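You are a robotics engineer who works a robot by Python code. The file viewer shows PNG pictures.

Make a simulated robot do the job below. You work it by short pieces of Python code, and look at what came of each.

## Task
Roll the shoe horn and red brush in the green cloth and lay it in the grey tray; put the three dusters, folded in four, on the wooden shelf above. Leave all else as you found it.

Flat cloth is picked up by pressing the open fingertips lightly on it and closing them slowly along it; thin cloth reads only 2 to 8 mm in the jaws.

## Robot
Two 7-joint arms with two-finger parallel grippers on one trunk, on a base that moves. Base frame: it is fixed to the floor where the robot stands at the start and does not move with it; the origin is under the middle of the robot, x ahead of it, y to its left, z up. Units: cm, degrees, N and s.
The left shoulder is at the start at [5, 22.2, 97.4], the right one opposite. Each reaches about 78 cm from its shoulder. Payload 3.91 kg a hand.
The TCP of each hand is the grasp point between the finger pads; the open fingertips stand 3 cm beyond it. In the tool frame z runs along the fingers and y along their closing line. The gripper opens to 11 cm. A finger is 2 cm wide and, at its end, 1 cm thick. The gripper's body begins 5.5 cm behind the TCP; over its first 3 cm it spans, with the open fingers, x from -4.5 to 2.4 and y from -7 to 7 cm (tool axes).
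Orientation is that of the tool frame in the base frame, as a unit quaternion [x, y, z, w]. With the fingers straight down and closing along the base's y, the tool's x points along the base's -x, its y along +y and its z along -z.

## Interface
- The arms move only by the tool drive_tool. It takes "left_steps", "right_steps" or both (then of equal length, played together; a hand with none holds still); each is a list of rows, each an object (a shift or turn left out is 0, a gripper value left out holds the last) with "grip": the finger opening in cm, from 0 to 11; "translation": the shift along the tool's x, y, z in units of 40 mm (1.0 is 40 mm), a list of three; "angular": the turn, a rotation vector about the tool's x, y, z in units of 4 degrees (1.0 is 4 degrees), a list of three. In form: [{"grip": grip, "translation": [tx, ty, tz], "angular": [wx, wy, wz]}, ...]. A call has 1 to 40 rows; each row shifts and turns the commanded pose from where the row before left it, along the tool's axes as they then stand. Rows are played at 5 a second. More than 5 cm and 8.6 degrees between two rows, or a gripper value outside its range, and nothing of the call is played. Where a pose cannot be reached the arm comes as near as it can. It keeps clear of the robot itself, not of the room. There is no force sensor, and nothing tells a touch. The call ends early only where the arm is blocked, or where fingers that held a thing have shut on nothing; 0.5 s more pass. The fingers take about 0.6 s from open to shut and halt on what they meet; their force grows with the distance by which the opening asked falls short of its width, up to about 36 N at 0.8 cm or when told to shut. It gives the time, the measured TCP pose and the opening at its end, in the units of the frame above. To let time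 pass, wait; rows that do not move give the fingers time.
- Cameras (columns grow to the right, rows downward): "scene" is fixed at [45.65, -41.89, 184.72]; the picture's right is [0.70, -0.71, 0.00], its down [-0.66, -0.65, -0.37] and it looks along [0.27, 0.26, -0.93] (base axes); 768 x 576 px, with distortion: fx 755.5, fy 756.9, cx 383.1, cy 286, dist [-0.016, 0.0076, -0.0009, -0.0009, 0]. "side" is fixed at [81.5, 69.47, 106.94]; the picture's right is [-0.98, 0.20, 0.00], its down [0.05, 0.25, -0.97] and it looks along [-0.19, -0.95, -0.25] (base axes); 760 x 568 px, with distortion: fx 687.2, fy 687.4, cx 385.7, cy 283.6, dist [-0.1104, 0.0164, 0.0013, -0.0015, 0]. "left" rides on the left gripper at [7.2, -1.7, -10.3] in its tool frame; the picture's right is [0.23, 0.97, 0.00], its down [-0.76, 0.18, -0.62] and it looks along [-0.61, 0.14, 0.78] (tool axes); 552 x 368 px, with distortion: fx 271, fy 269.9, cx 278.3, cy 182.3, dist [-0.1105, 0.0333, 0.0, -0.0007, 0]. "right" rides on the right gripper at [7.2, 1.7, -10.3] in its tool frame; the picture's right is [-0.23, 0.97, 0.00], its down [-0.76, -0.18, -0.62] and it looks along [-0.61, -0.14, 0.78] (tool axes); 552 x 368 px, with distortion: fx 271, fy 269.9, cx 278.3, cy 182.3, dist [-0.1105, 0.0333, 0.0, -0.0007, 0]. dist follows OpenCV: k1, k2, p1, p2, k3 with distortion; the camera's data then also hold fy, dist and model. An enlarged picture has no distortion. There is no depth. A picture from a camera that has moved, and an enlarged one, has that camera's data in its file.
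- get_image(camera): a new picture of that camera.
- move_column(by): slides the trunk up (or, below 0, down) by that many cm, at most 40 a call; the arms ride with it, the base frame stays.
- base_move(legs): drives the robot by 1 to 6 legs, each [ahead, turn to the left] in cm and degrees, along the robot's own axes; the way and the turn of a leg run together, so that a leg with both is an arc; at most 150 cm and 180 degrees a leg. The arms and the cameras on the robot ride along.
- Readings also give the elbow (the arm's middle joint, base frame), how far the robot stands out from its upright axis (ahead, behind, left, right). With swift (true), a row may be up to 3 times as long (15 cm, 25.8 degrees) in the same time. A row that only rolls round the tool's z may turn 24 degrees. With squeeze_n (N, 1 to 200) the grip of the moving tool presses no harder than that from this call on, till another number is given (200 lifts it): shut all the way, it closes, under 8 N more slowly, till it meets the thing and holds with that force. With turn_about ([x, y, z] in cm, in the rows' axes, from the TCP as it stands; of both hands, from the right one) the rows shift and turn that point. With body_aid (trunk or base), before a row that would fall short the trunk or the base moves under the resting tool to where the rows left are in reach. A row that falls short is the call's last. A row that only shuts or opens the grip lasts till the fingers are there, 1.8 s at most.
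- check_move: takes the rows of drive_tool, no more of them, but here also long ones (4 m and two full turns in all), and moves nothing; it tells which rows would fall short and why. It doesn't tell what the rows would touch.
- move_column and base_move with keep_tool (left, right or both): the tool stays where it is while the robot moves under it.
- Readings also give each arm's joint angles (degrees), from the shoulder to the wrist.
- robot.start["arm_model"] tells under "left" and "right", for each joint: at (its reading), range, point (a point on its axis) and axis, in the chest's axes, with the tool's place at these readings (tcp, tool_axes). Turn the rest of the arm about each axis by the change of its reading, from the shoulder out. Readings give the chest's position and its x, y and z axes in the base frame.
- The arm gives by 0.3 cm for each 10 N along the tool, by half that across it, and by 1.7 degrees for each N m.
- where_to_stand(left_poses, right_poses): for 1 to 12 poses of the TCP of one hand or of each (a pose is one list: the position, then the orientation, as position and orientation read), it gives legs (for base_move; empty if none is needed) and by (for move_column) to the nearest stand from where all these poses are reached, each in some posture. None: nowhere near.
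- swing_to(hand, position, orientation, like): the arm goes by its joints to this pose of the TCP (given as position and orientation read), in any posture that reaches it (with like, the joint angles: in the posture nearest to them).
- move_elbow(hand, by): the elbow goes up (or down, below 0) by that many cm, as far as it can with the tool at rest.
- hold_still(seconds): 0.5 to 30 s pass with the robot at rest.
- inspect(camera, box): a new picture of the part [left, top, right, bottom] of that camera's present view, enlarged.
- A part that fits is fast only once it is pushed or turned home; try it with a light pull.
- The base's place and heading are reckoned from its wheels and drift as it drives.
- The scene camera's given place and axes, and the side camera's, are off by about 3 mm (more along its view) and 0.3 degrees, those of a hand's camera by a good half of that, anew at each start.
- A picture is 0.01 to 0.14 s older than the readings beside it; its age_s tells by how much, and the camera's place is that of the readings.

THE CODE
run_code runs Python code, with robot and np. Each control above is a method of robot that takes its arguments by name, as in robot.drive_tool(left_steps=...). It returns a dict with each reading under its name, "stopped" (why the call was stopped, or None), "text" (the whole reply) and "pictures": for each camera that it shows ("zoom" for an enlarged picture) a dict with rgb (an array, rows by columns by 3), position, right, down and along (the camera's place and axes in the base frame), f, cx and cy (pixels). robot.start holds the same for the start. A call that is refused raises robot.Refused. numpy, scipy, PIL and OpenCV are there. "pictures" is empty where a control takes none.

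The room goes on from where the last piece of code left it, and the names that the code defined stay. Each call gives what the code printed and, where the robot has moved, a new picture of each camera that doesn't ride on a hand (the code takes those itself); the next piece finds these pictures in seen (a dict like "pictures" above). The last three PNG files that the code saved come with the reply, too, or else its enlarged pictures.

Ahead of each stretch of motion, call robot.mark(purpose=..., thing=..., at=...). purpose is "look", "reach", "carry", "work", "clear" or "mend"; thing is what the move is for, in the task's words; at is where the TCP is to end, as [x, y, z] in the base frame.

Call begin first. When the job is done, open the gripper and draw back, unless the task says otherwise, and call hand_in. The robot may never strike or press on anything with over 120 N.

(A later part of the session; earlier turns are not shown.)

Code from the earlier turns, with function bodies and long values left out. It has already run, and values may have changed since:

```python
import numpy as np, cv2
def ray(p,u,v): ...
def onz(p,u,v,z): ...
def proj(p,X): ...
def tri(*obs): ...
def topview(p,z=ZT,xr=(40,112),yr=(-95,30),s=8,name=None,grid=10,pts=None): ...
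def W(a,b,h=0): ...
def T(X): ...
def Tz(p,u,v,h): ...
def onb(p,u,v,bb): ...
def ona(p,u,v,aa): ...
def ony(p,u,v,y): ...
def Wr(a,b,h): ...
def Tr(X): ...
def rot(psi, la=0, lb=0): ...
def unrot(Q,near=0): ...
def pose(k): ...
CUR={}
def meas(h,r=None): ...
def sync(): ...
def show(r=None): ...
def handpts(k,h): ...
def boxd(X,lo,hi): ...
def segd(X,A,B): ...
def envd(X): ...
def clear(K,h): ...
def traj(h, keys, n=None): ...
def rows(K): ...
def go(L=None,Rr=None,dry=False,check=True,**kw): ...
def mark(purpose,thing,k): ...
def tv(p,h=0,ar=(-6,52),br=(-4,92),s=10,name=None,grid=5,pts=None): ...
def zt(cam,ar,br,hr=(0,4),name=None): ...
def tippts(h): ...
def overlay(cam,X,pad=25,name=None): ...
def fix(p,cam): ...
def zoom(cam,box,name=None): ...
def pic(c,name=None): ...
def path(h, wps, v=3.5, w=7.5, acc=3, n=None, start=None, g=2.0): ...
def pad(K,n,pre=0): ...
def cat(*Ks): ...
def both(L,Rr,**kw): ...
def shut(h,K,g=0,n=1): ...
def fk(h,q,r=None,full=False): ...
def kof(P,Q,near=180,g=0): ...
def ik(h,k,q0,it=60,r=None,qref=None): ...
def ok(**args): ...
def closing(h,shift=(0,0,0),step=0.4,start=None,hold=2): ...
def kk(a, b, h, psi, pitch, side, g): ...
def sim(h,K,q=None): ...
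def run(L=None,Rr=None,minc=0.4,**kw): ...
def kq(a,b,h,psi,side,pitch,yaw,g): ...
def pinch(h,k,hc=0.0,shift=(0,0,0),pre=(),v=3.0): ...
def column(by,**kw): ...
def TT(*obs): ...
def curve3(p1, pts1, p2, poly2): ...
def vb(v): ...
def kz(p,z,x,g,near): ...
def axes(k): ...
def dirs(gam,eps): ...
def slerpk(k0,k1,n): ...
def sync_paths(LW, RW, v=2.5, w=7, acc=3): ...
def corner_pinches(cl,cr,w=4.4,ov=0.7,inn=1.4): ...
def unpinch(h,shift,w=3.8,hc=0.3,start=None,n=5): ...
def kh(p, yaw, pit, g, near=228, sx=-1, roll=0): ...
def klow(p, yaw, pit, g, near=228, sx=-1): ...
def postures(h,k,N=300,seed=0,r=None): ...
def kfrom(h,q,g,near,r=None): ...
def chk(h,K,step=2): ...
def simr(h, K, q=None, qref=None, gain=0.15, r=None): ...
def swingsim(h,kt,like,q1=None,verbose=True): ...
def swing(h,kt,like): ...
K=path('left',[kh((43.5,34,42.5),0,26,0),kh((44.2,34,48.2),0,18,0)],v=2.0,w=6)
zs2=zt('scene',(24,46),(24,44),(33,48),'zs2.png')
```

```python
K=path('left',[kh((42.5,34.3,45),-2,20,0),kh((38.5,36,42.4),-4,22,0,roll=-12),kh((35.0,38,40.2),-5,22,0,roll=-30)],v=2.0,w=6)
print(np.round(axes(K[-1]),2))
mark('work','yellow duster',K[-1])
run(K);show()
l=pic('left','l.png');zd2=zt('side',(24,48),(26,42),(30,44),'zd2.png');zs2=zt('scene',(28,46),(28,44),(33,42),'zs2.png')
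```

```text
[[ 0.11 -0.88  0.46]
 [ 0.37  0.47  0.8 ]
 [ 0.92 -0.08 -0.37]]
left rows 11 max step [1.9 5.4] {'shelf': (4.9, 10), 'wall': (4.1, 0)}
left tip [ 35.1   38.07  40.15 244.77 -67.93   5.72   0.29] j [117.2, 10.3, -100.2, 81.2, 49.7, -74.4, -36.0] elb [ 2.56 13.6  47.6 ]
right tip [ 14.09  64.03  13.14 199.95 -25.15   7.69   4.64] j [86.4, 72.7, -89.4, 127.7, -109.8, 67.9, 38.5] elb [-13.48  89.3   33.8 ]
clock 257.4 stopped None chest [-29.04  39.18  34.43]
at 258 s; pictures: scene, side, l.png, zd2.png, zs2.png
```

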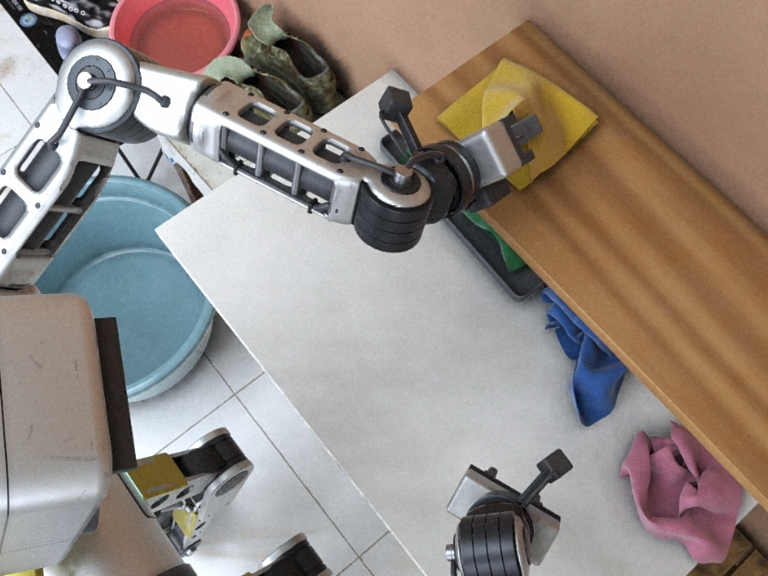

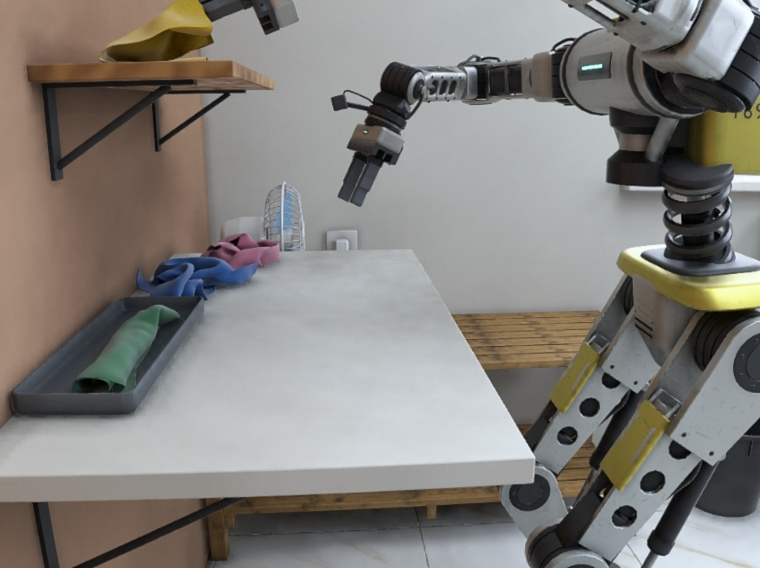

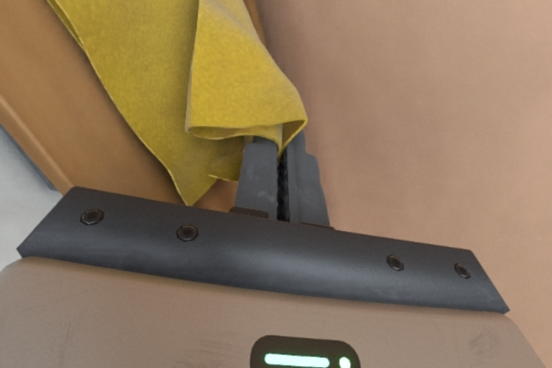

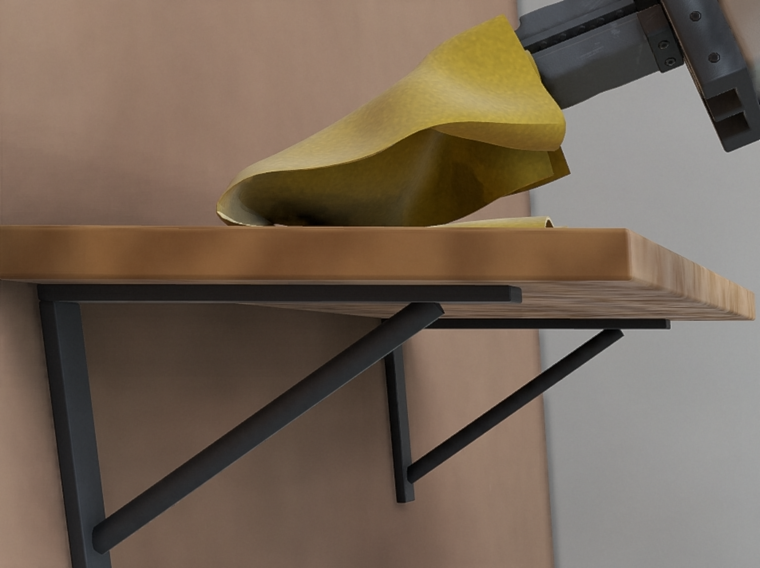

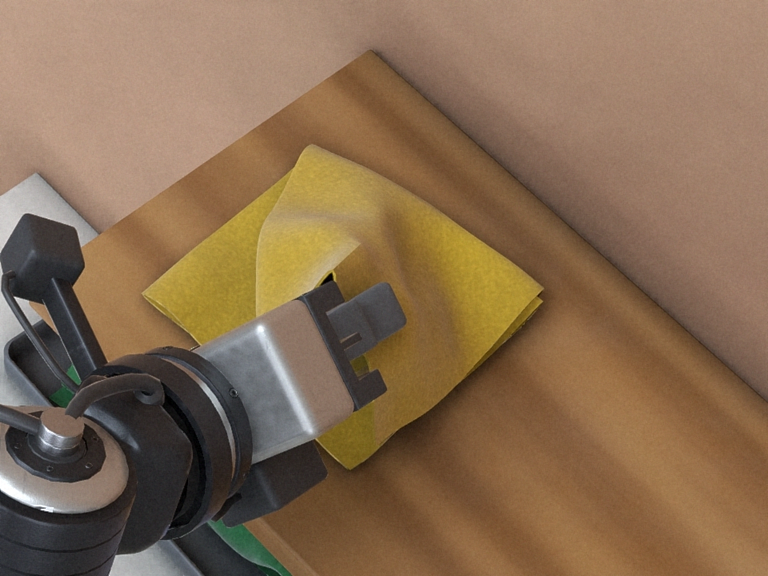

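```python
zl=zoom('left',[150,80,330,220],'zl.png');zd3=zt('side',(29,40),(32,42),(33,41),'zd3.png')
print('crease',Tz(zs2,310,146,34.6),Tz(zs2,543,289,34.6),'free',Tz(zs2,143,294,34.2),Tz(zs2,350,468,34.0))
```

```text
crease [42.1  27.26 34.6 ] [44.95 39.92 34.6 ] free [30.75 28.37 34.2 ] [32.02 40.99 34.  ]
at 258 s; pictures: zl.png, zd3.png
```

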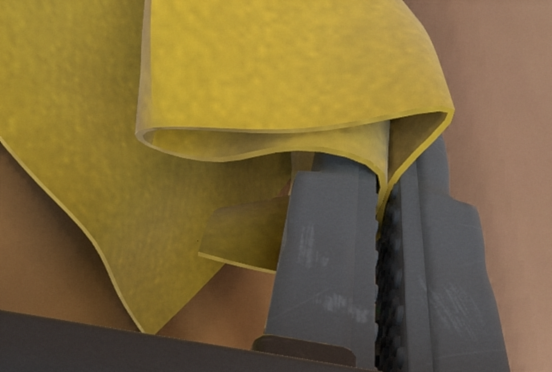

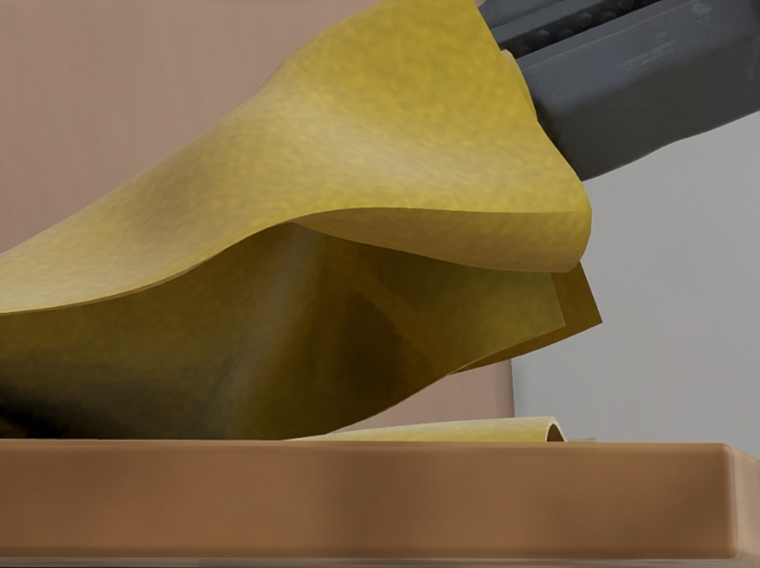

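```python
for a_,b_ in [((602,322),(198,255)),((566,326),(198,255)),((566,326),(218,207)),((602,322),(218,207))]:
    print(a_,b_,TT((zd3,*a_),(zl,*b_)))
print('closed corner',TT((zd3,578,268),(zl,140,135)))
print('free right',TT((zs2,350,468),(zl,147,333)))
```

```text
(602, 322) (198, 255) (array([31.58, 38.36, 37.13]), [0.37, 0.37])
(566, 326) (198, 255) (array([32.08, 38.54, 36.93]), [0.13, 0.13])
(566, 326) (218, 207) (array([32.31, 37.79, 37.18]), [0.59, 0.59])
(602, 322) (218, 207) (array([31.79, 37.62, 37.39]), [0.81, 0.81])
closed corner (array([31.34, 35.44, 37.69]), [0.18, 0.18])
free right (array([32.11, 40.97, 34.02]), [0.08, 0.08])
at 258 s; pictures: none, as the robot has not moved
```

```python
K=path('left',[kh((35.0,38.3,38.0),-5,14,0,roll=-35),kh((35.0,36.0,37.2),-5,12,0,roll=-45),kh((35.1,33.4,36.9),-5,12,0,roll=-45)],v=1.1,w=5,acc=2)
mark('work','yellow duster',K[-1])
run(K);show()
l=pic('left','l.png');zd2=zt('side',(24,48),(26,42),(30,42),'zd2.png');zs2=zt('scene',(28,46),(26,44),(33,38),'zs2.png')
```

```text
left rows 10 max step [1.2 5. ] {'shelf': (1.2, 10), 'strut': (5.9, 10)}
left tip [ 35.2   33.43  36.85 230.24 -77.91   6.84   0.29] j [117.3, 18.1, -111.4, 95.0, 33.7, -72.1, -34.4] elb [ 1.99  9.54 47.1 ]
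right tip [ 14.08  64.05  13.13 199.95 -25.15   7.69   4.64] j [86.3, 72.7, -89.5, 127.7, -109.9, 67.9, 38.6] elb [-13.48  89.3   33.8 ]
clock 260.0 stopped None chest [-29.05  39.19  34.5 ]
at 260 s; pictures: scene, side, l.png, zd2.png, zs2.png
```

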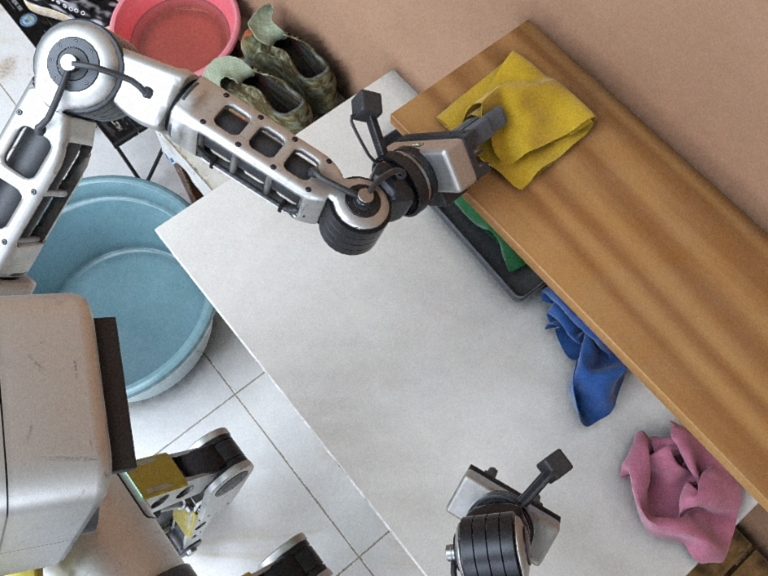

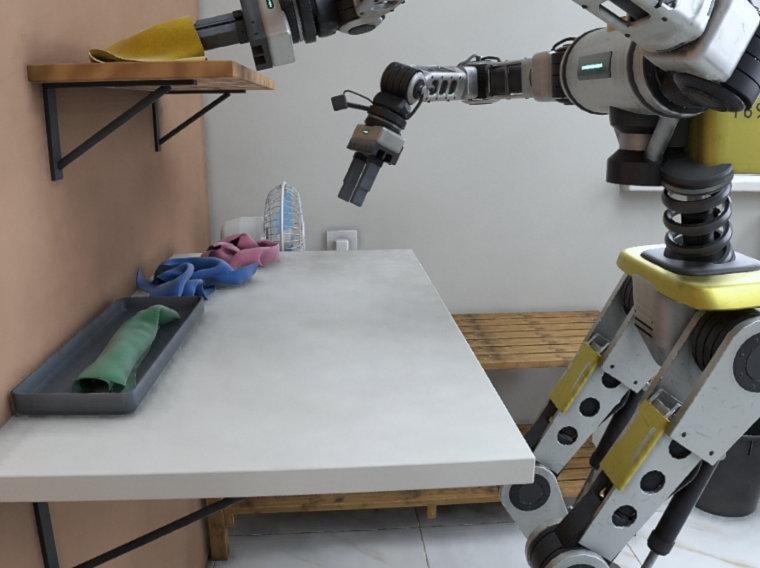

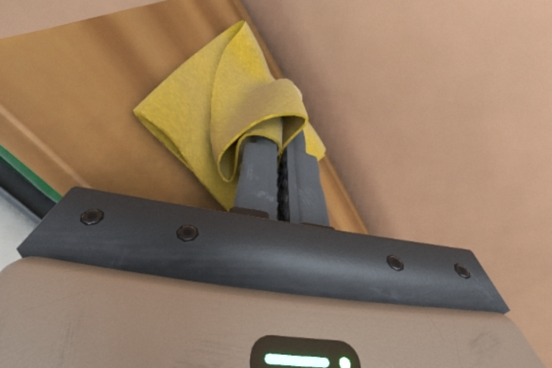

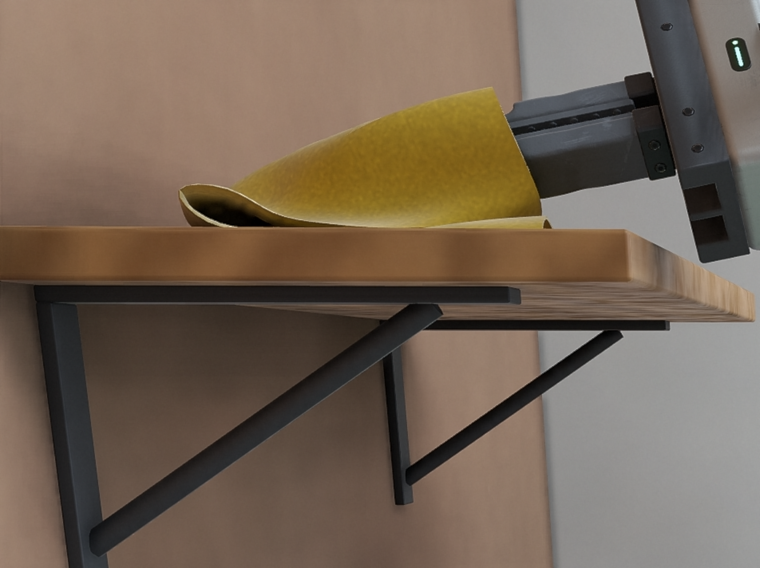

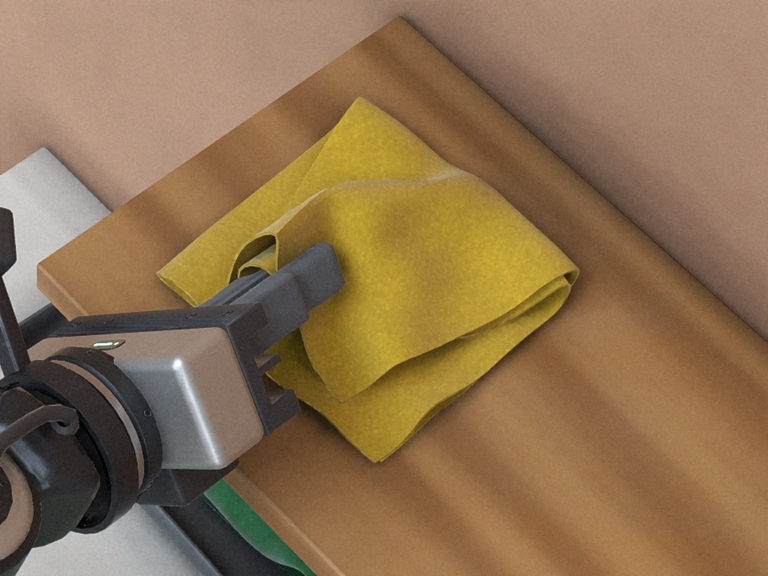

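```python
zl=zoom('left',[150,60,350,215],'zl.png');z3=zoom('scene',[450,80,560,190],'z3.png')
```

```text
at 260 s; pictures: zl.png, z3.png
```

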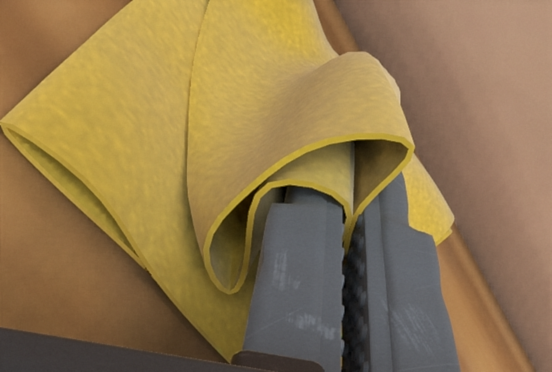

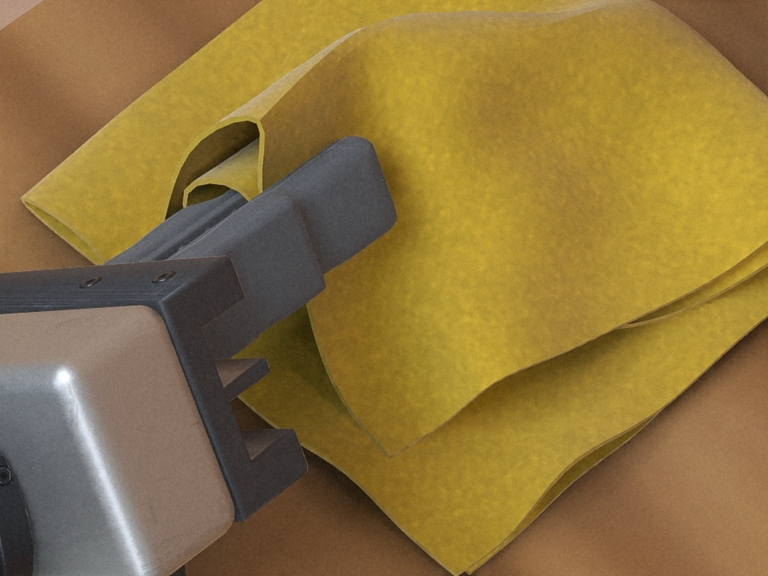

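```python
for h_ in (34.3,35,35.6): print(h_,'left tip',np.round(Tz(zl,228,290,h_),1),'right corner',np.round(Tz(z3,390,457,h_),1))
print('free left',TT((zl,2,123),(z3,22,199)))
print('loop top',TT((zl,412,147),(z3,260,122)))
print('crease',Tz(zs2,360,97,35),Tz(zs2,578,272,34.8))
```

```text
34.3 left tip [32.7 33.4 34.3] right corner [32.6 38.1 34.3]
35 left tip [31.9 33.  35. ] right corner [32.2 38.3 35. ]
35.6 left tip [31.2 32.6 35.6] right corner [31.9 38.5 35.6]
free left (array([31.02, 28.04, 34.  ]), [0.16, 0.16])
loop top (array([33.19, 32.33, 39.57]), [0.17, 0.17])
crease [43.47 27.28 35.  ] [44.57 39.89 34.8 ]
at 260 s; pictures: none, as the robot has not moved
```

```python
K=path('left',[kh((35.2,35.5,37.0),-5,12,0,roll=-28),kh((35.3,37.6,36.5),-5,12,0,roll=-5),kh((35.4,39.0,35.9),-5,12,0,roll=12)],v=1.1,w=7,acc=2)
mark('work','yellow duster',K[-1])
run(K,minc=0.2);show()
l=pic('left','l.png');zd2=zt('side',(24,48),(26,42),(30,42),'zd2.png');zs2=zt('scene',(28,46),(26,46),(33,38),'zs2.png')
```

```text
left rows 11 max step [0.8 6.3] {'shelf': (0.7, 11), 'strut': (5.9, 0)}
left tip [ 35.45  39.1   35.84 286.95 -77.78   6.92   0.29] j [102.9, 10.5, -95.0, 86.7, 24.6, -80.5, 11.7] elb [ 4.97 13.62 40.9 ]
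right tip [ 14.09  64.05  13.14 199.95 -25.15   7.69   4.64] j [86.4, 72.7, -89.4, 127.7, -109.7, 68.0, 38.5] elb [-13.48  89.3   33.7 ]
clock 262.6 stopped None chest [-29.05  39.2   34.4 ]
at 263 s; pictures: scene, side, l.png, zd2.png, zs2.png
```

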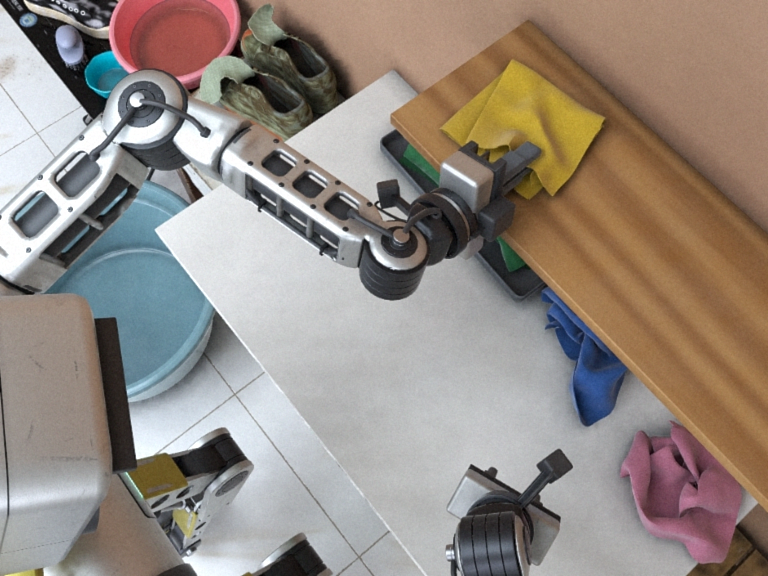

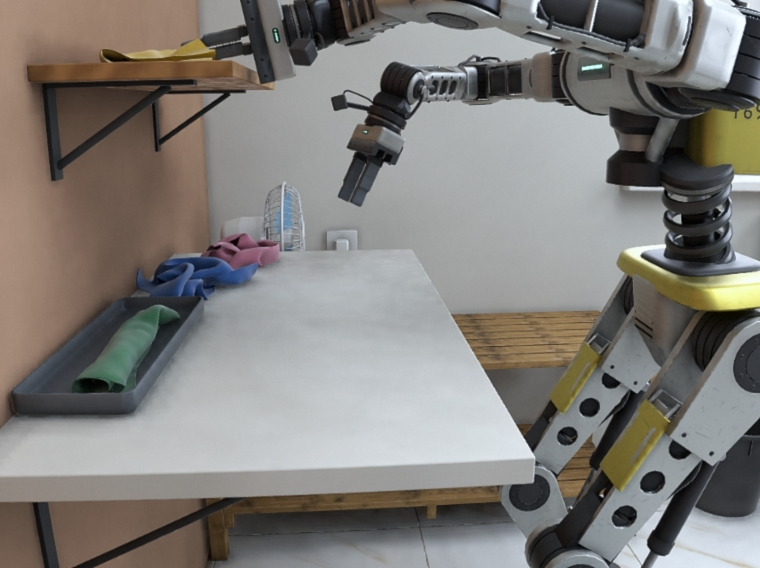

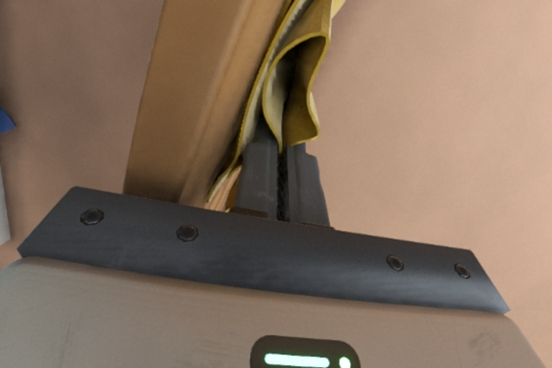

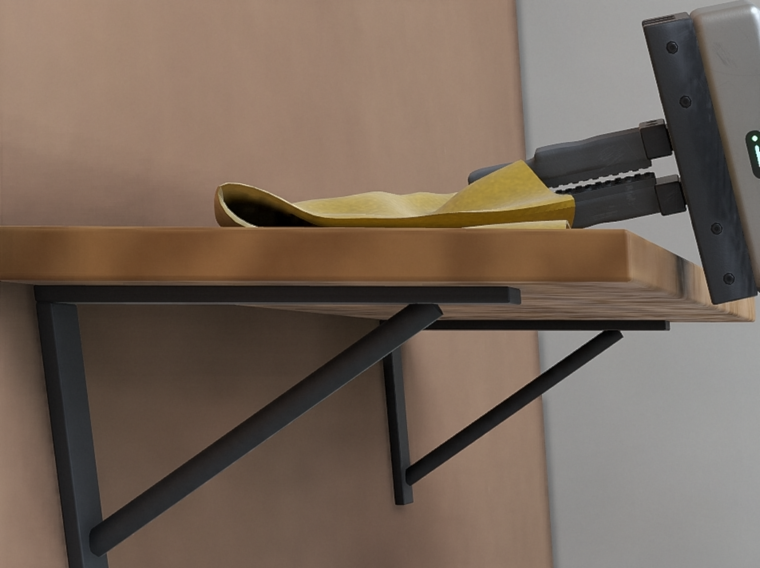

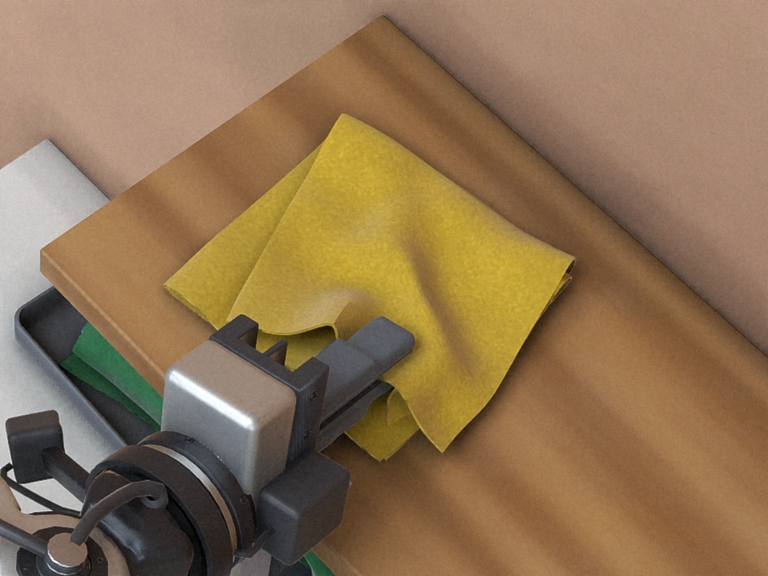

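```python
for n,uv,h_ in [('free L',(164,285),34.2),('free R',(383,460),34.0),('top L',(226,320),34.9),('top R',(443,451),34.2),('inner R',(390,424),34.4),('crease L',(343,114),35),('crease R',(575,260),35)]: print(n,np.round(Tz(zs2,*uv,h_),1))
z3=zoom('scene',[490,130,580,215],'z3.png');zl=zoom('left',[180,0,380,200],'zl.png')
```

```text
free L [30.2 29.7 34.2]
free R [31.9 42.5 34. ]
top L [30.8 33.1 34.9]
top R [34.1 43.9 34.2]
inner R [33.1 41.5 34.4]
crease L [42.5 28.2 35. ]
crease R [45.2 40.8 35. ]
at 263 s; pictures: z3.png, zl.png
```

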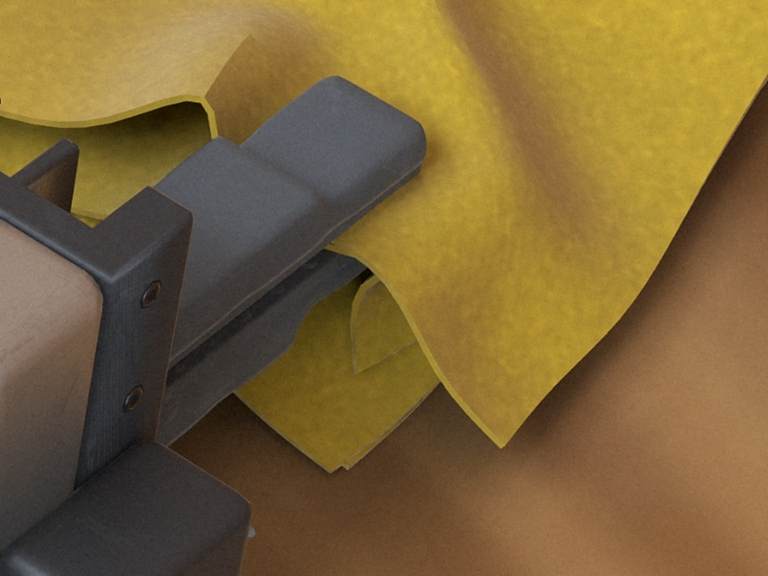

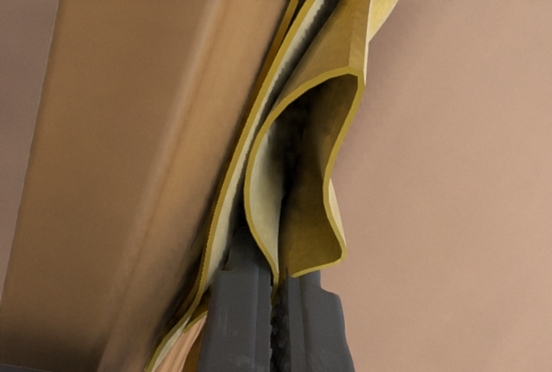

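```python
K=path('left',[kh((34.5,37.5,35.9),-6,15,0,roll=4),kh((33.7,36.0,35.75),-7,18,0,roll=-3)],v=1.0,w=5,acc=2)
mark('work','yellow duster',K[-1])
run(K,minc=0.2);show()
l=pic('left','l.png');zd2=zt('side',(24,48),(26,42),(30,42),'zd2.png');zs2=zt('scene',(28,46),(26,46),(33,38),'zs2.png')
```

```text
left rows 6 max step [0.8 4. ] {'shelf': (0.7, 0)}
left tip [ 33.83  36.07  35.7  274.1  -71.48   8.63   0.29] j [107.8, 15.2, -96.8, 91.8, 35.0, -81.9, -3.0] elb [ 3.9  11.23 43.1 ]
right tip [ 14.08  64.05  13.14 199.95 -25.15   7.69   4.64] j [86.4, 72.7, -89.4, 127.7, -109.8, 68.0, 38.5] elb [-13.48  89.3   33.8 ]
clock 264.3 stopped None chest [-29.05  39.19  34.42]
at 264 s; pictures: scene, side, l.png, zd2.png, zs2.png
```

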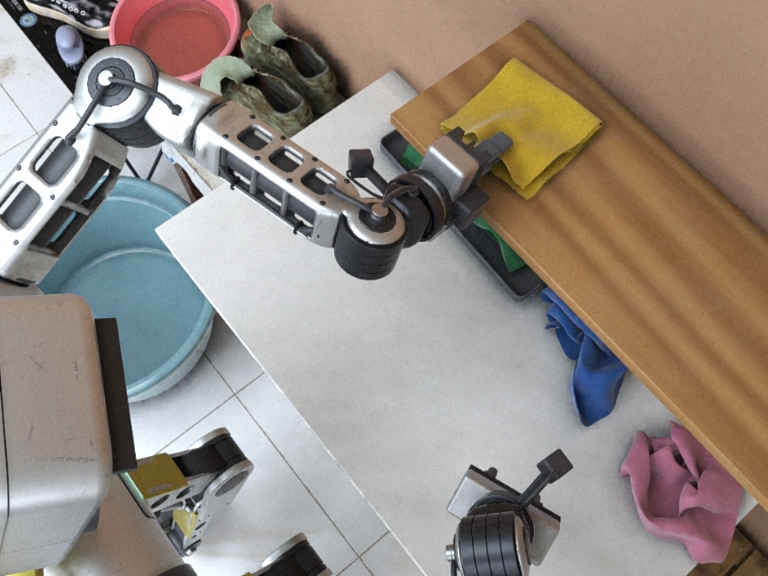

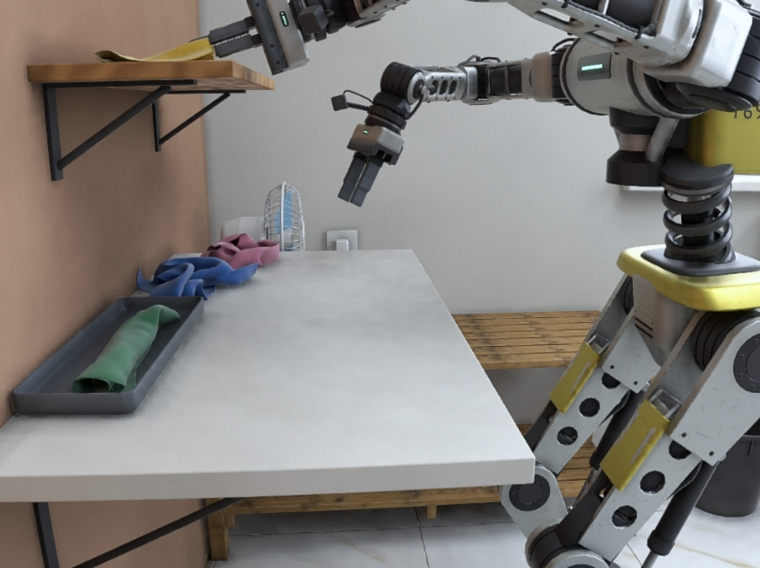

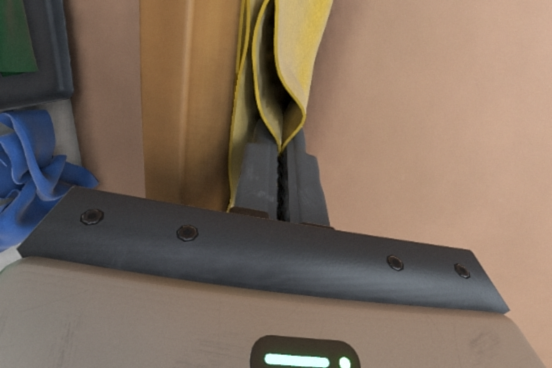

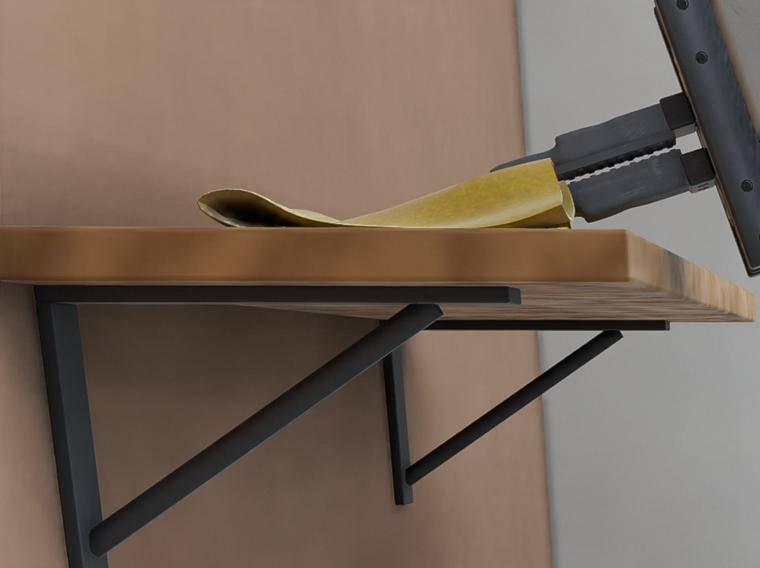

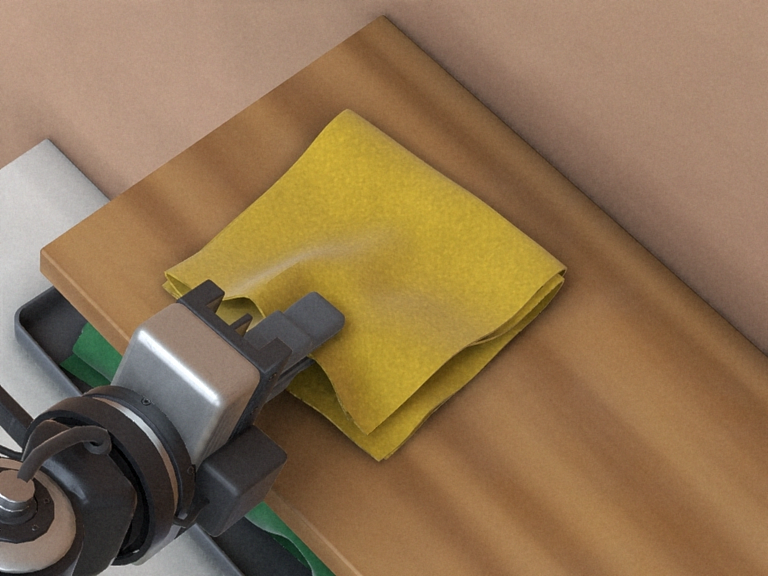

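```python
c=CUR['left']
K0=np.linspace(c,klow((33.7,36.05,35.65),-7,19,1.8,near=274),4)
K1=path('left',[klow((31.0,36.4,35.5),-7,26,1.8,near=274)+(0.9,),klow((28.5,36.7,35.9),-7,27,1.8,near=274)+(1.5,),klow((22,37,37),-5,27,2.6,near=274)+(2.5,)],start=K0[-1],v=1.0,w=5,acc=2)
K=cat(pad(K0,5),K1)
mark('clear','yellow duster',K[-1])
run(K,minc=0.2);show()
l=pic('left','l.png');zd2=zt('side',(24,48),(26,42),(30,42),'zd2.png');zs2=zt('scene',(28,46),(26,46),(33,38),'zs2.png')
```

```text
left rows 15 max step [2.2 2.3] {'shelf': (0.9, 9)}
left tip [ 22.64  36.98  38.11 275.07 -62.87   5.51   2.46] j [113.3, 17.7, -86.6, 109.0, 51.2, -97.8, 1.4] elb [ 2.53  9.88 46.  ]
right tip [ 14.09  64.03  13.14 199.95 -25.15   7.69   4.64] j [86.3, 72.7, -89.5, 127.7, -109.8, 67.9, 38.5] elb [-13.48  89.3   33.8 ]
clock 267.7 stopped None chest [-29.05  39.18  34.47]
at 268 s; pictures: scene, side, l.png, zd2.png, zs2.png
```

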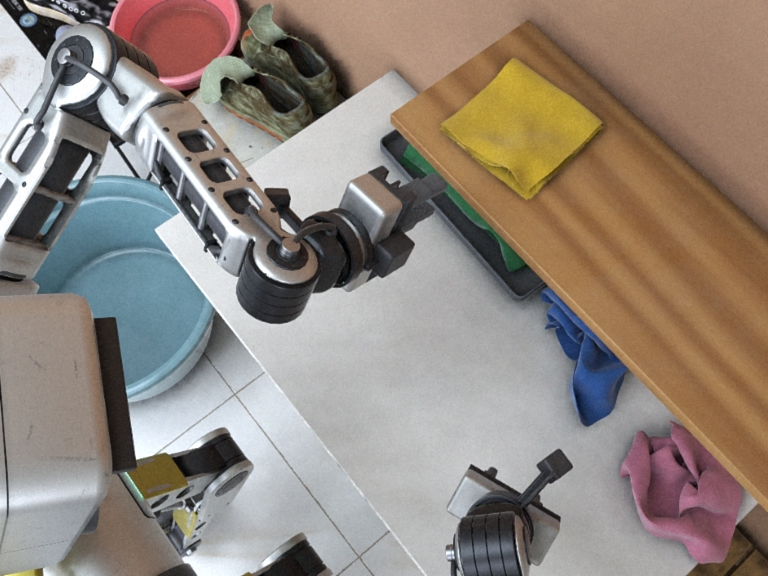

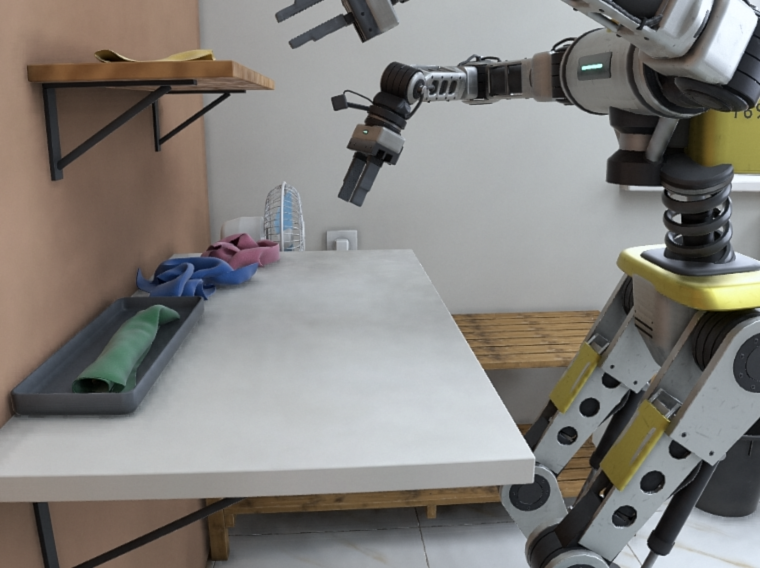

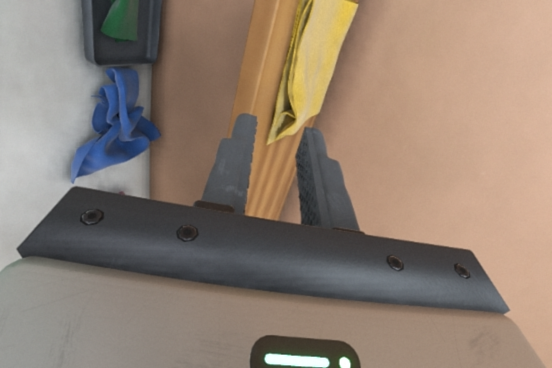

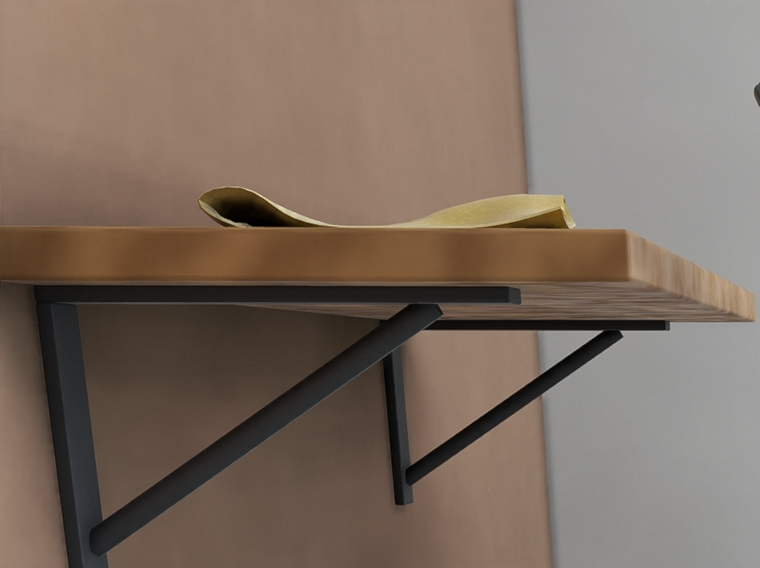

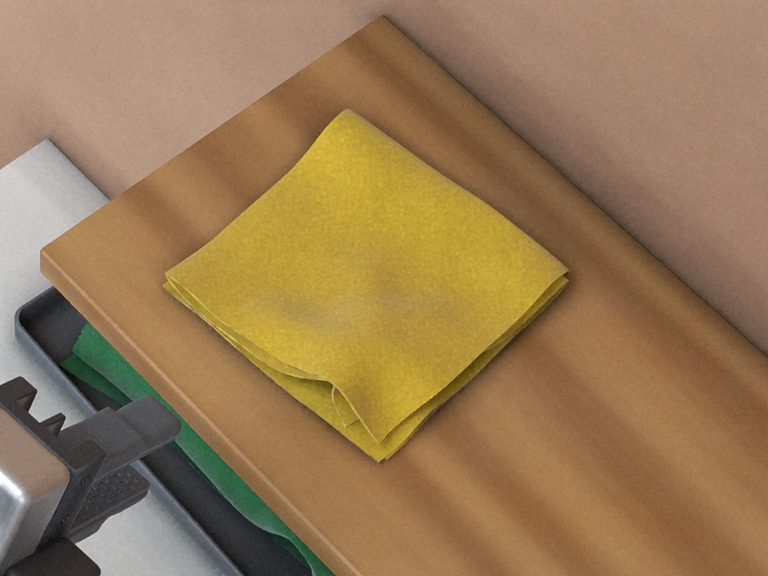

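```python
z3=zoom('scene',[470,130,560,205],'z3.png')
zb=zt('scene',(27,49),(45,68),(0,5),'zb.png');zbl=zoom('left',[55,55,185,190],'zbl.png')
```

```text
at 268 s; pictures: z3.png, zb.png, zbl.png
```

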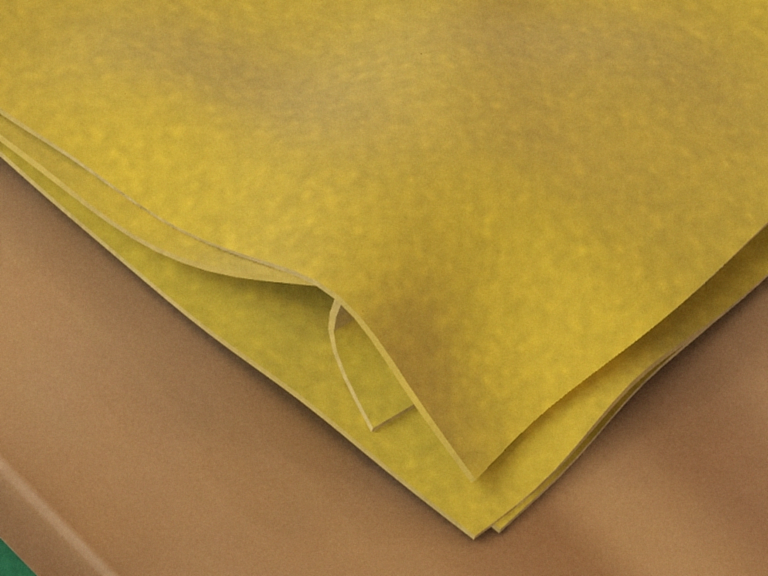

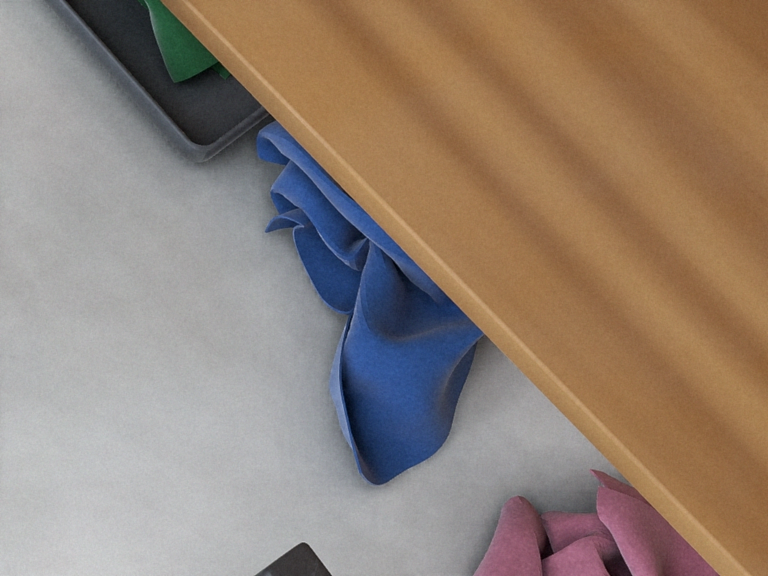

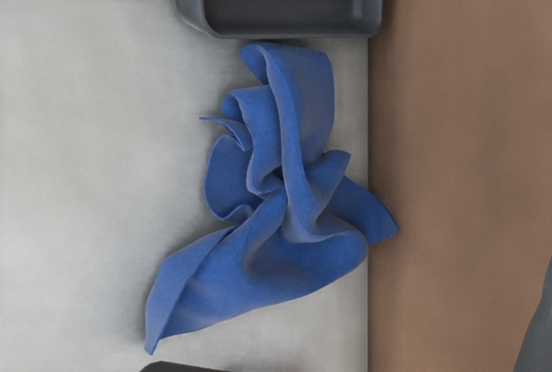

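```python
zbd=zt('side',(27,49),(46,66),(0,7),'zbd.png');r_=pic('right','r.png');zp=zt('scene',(25,48),(66,90),(0,5),'zp.png')
```

```text
at 268 s; pictures: zbd.png, r.png, zp.png
```

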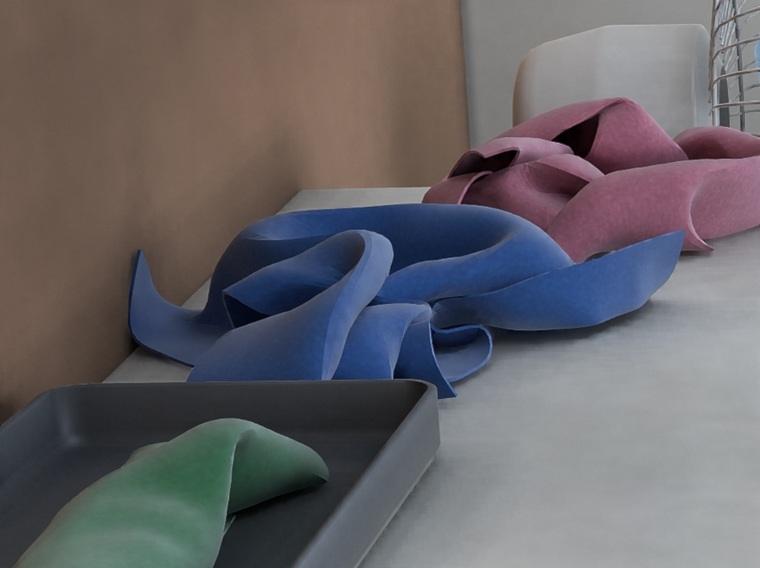

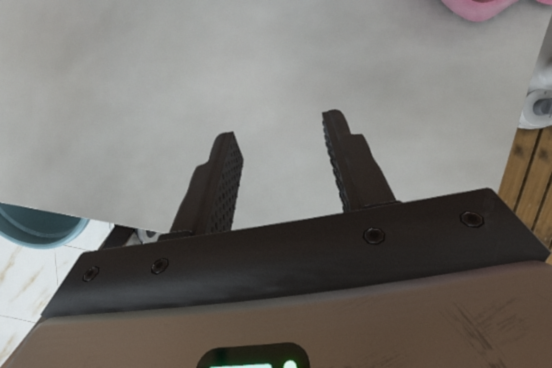

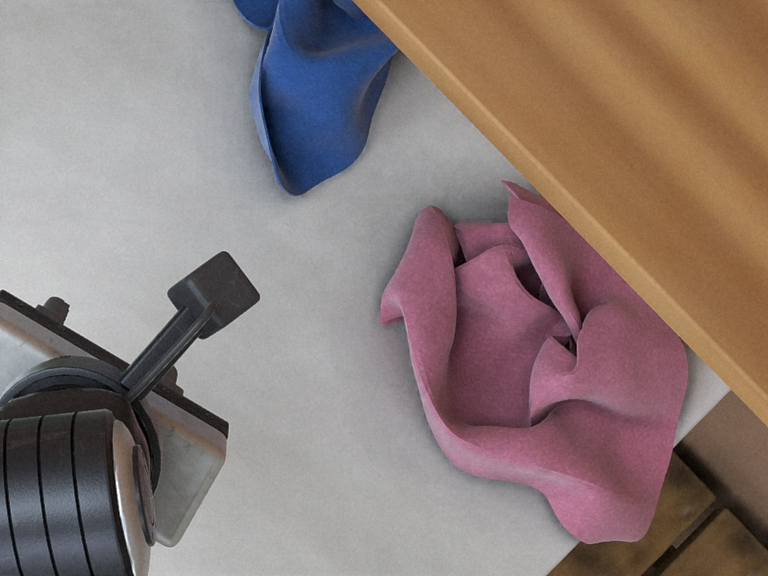

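```python
zb2=zoom('scene',[560,360,640,435],'zb2.png');zbl2=zoom('left',[68,128,148,190],'zbl2.png');zbd2=zoom('side',[215,250,275,295],'zbd2.png')
print(TT((zbd,683,231),(zbl,150,353)),TT((zbd,683,231),(zb,365,480)))
```

```text
(array([29.64, 63.1 ,  3.19]), [0.05, 0.05]) (array([29.58, 64.06,  2.91]), [0.12, 0.12])
at 268 s; pictures: zb2.png, zbl2.png, zbd2.png
```

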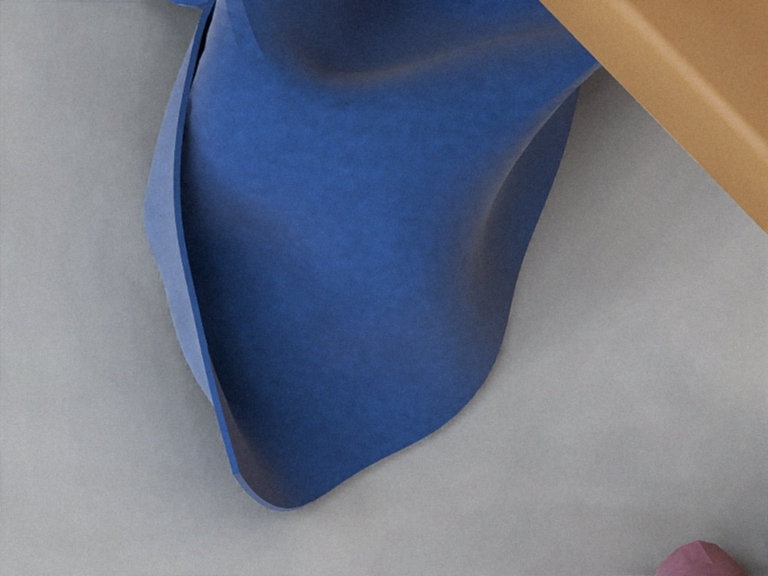

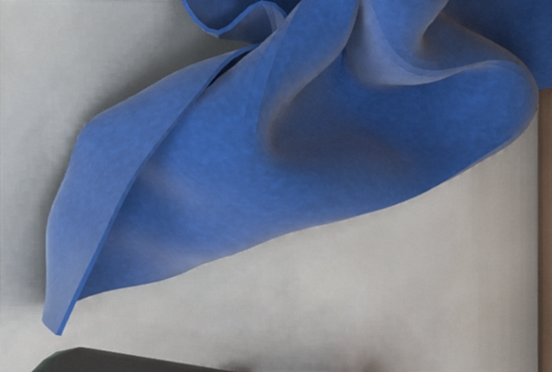

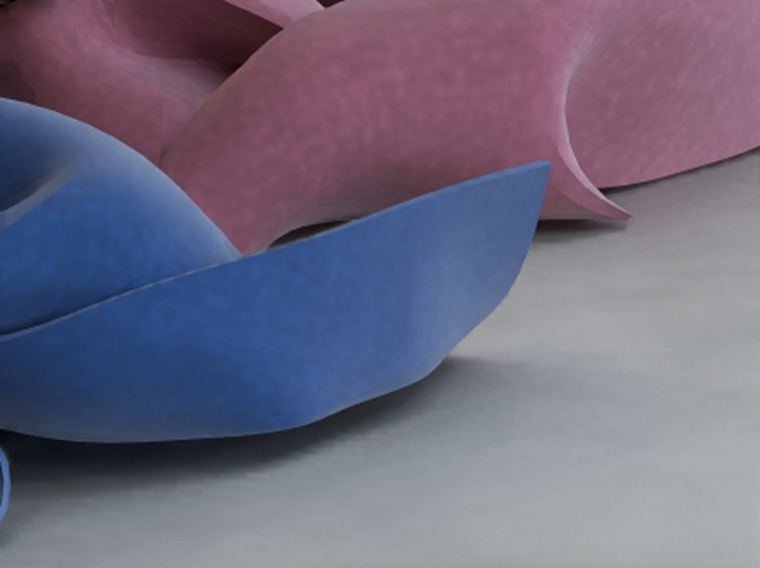

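```python
print('corner',TT((zb2,235,473),(zbl2,60,334),(zbd2,548,163)))
def match(pa,pts,pb,poly):
    # each point of picture a is matched to the nearest crossing of a polyline of picture b
    poly=np.array(poly,float);s=np.linspace(0,len(poly)-1,40*len(poly));Q=np.stack([np.interp(s,np.arange(len(poly)),poly[:,i]) for i in (0,1)],1);out=[]
    for p in pts:
        best=min((TT((pa,*p),(pb,*q)) for q in Q),key=lambda x:x[1][0]);out.append(np.append(best[0],best[1][0]))
    return np.array(out)
print(np.round(match(zbd2,[(500,172),(440,190),(380,212),(300,240),(200,270),(100,303)],zb2,[(235,473),(200,335),(180,210),(180,120),(200,25)]),2))
print(np.round(match(zbd2,[(500,172),(440,190),(380,212),(300,240),(200,270),(100,303)],zbl2,[(60,334),(105,235),(135,175),(190,100),(250,47)]),2))
print('E2',np.round(match(zbd2,[(535,230),(510,292)],zb2,[(235,473),(250,495),(280,510),(310,503),(360,472)]),2))
print([np.round(Tz(zb2,*uv,0.2),1) for uv in [(360,472),(430,433),(480,390),(510,300)]],[np.round(Tz(zbl2,*uv,0.2),1) for uv in [(80,300),(180,275),(280,237)]])
print('belly',np.round(Tz(zb2,145,222,1.0),1),np.round(Tz(zbl2,85,125,1.0),1),np.round(Tz(zbl2,48,225,1.0),1))
```

```text
corner (array([29.65, 63.52,  3.05]), [0.17, 0.22, 0.07])
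[[30.11 62.47  3.21  0.  ]
 [30.78 61.33  3.24  0.01]
 [31.48 60.38  3.18  0.  ]
 [32.38 59.26  3.08  0.  ]
 [33.52 58.19  2.96  0.01]
 [34.71 57.43  2.73  0.  ]]
[[30.15 62.75  3.15  0.  ]
 [30.82 61.6   3.18  0.  ]
 [31.49 60.54  3.14  0.  ]
 [32.38 59.28  3.08  0.  ]
 [33.53 58.21  2.95  0.  ]
 [34.7  57.41  2.73  0.01]]
E2 [[29.89 64.31  1.97  0.  ]
 [30.29 64.55  1.05  0.  ]]
[array([32.3, 65.1,  0.2]), array([33.8, 65.4,  0.2]), array([35.1, 65.4,  0.2]), array([36.7, 64.6,  0.2])] [array([32. , 64.8,  0.2]), array([35. , 65.3,  0.2]), array([38.4, 65.3,  0.2])]
belly [32.2 59.2  1. ] [32.6 58.5  1. ] [31.2 61.3  1. ]
at 268 s; pictures: none, as the robot has not moved
```

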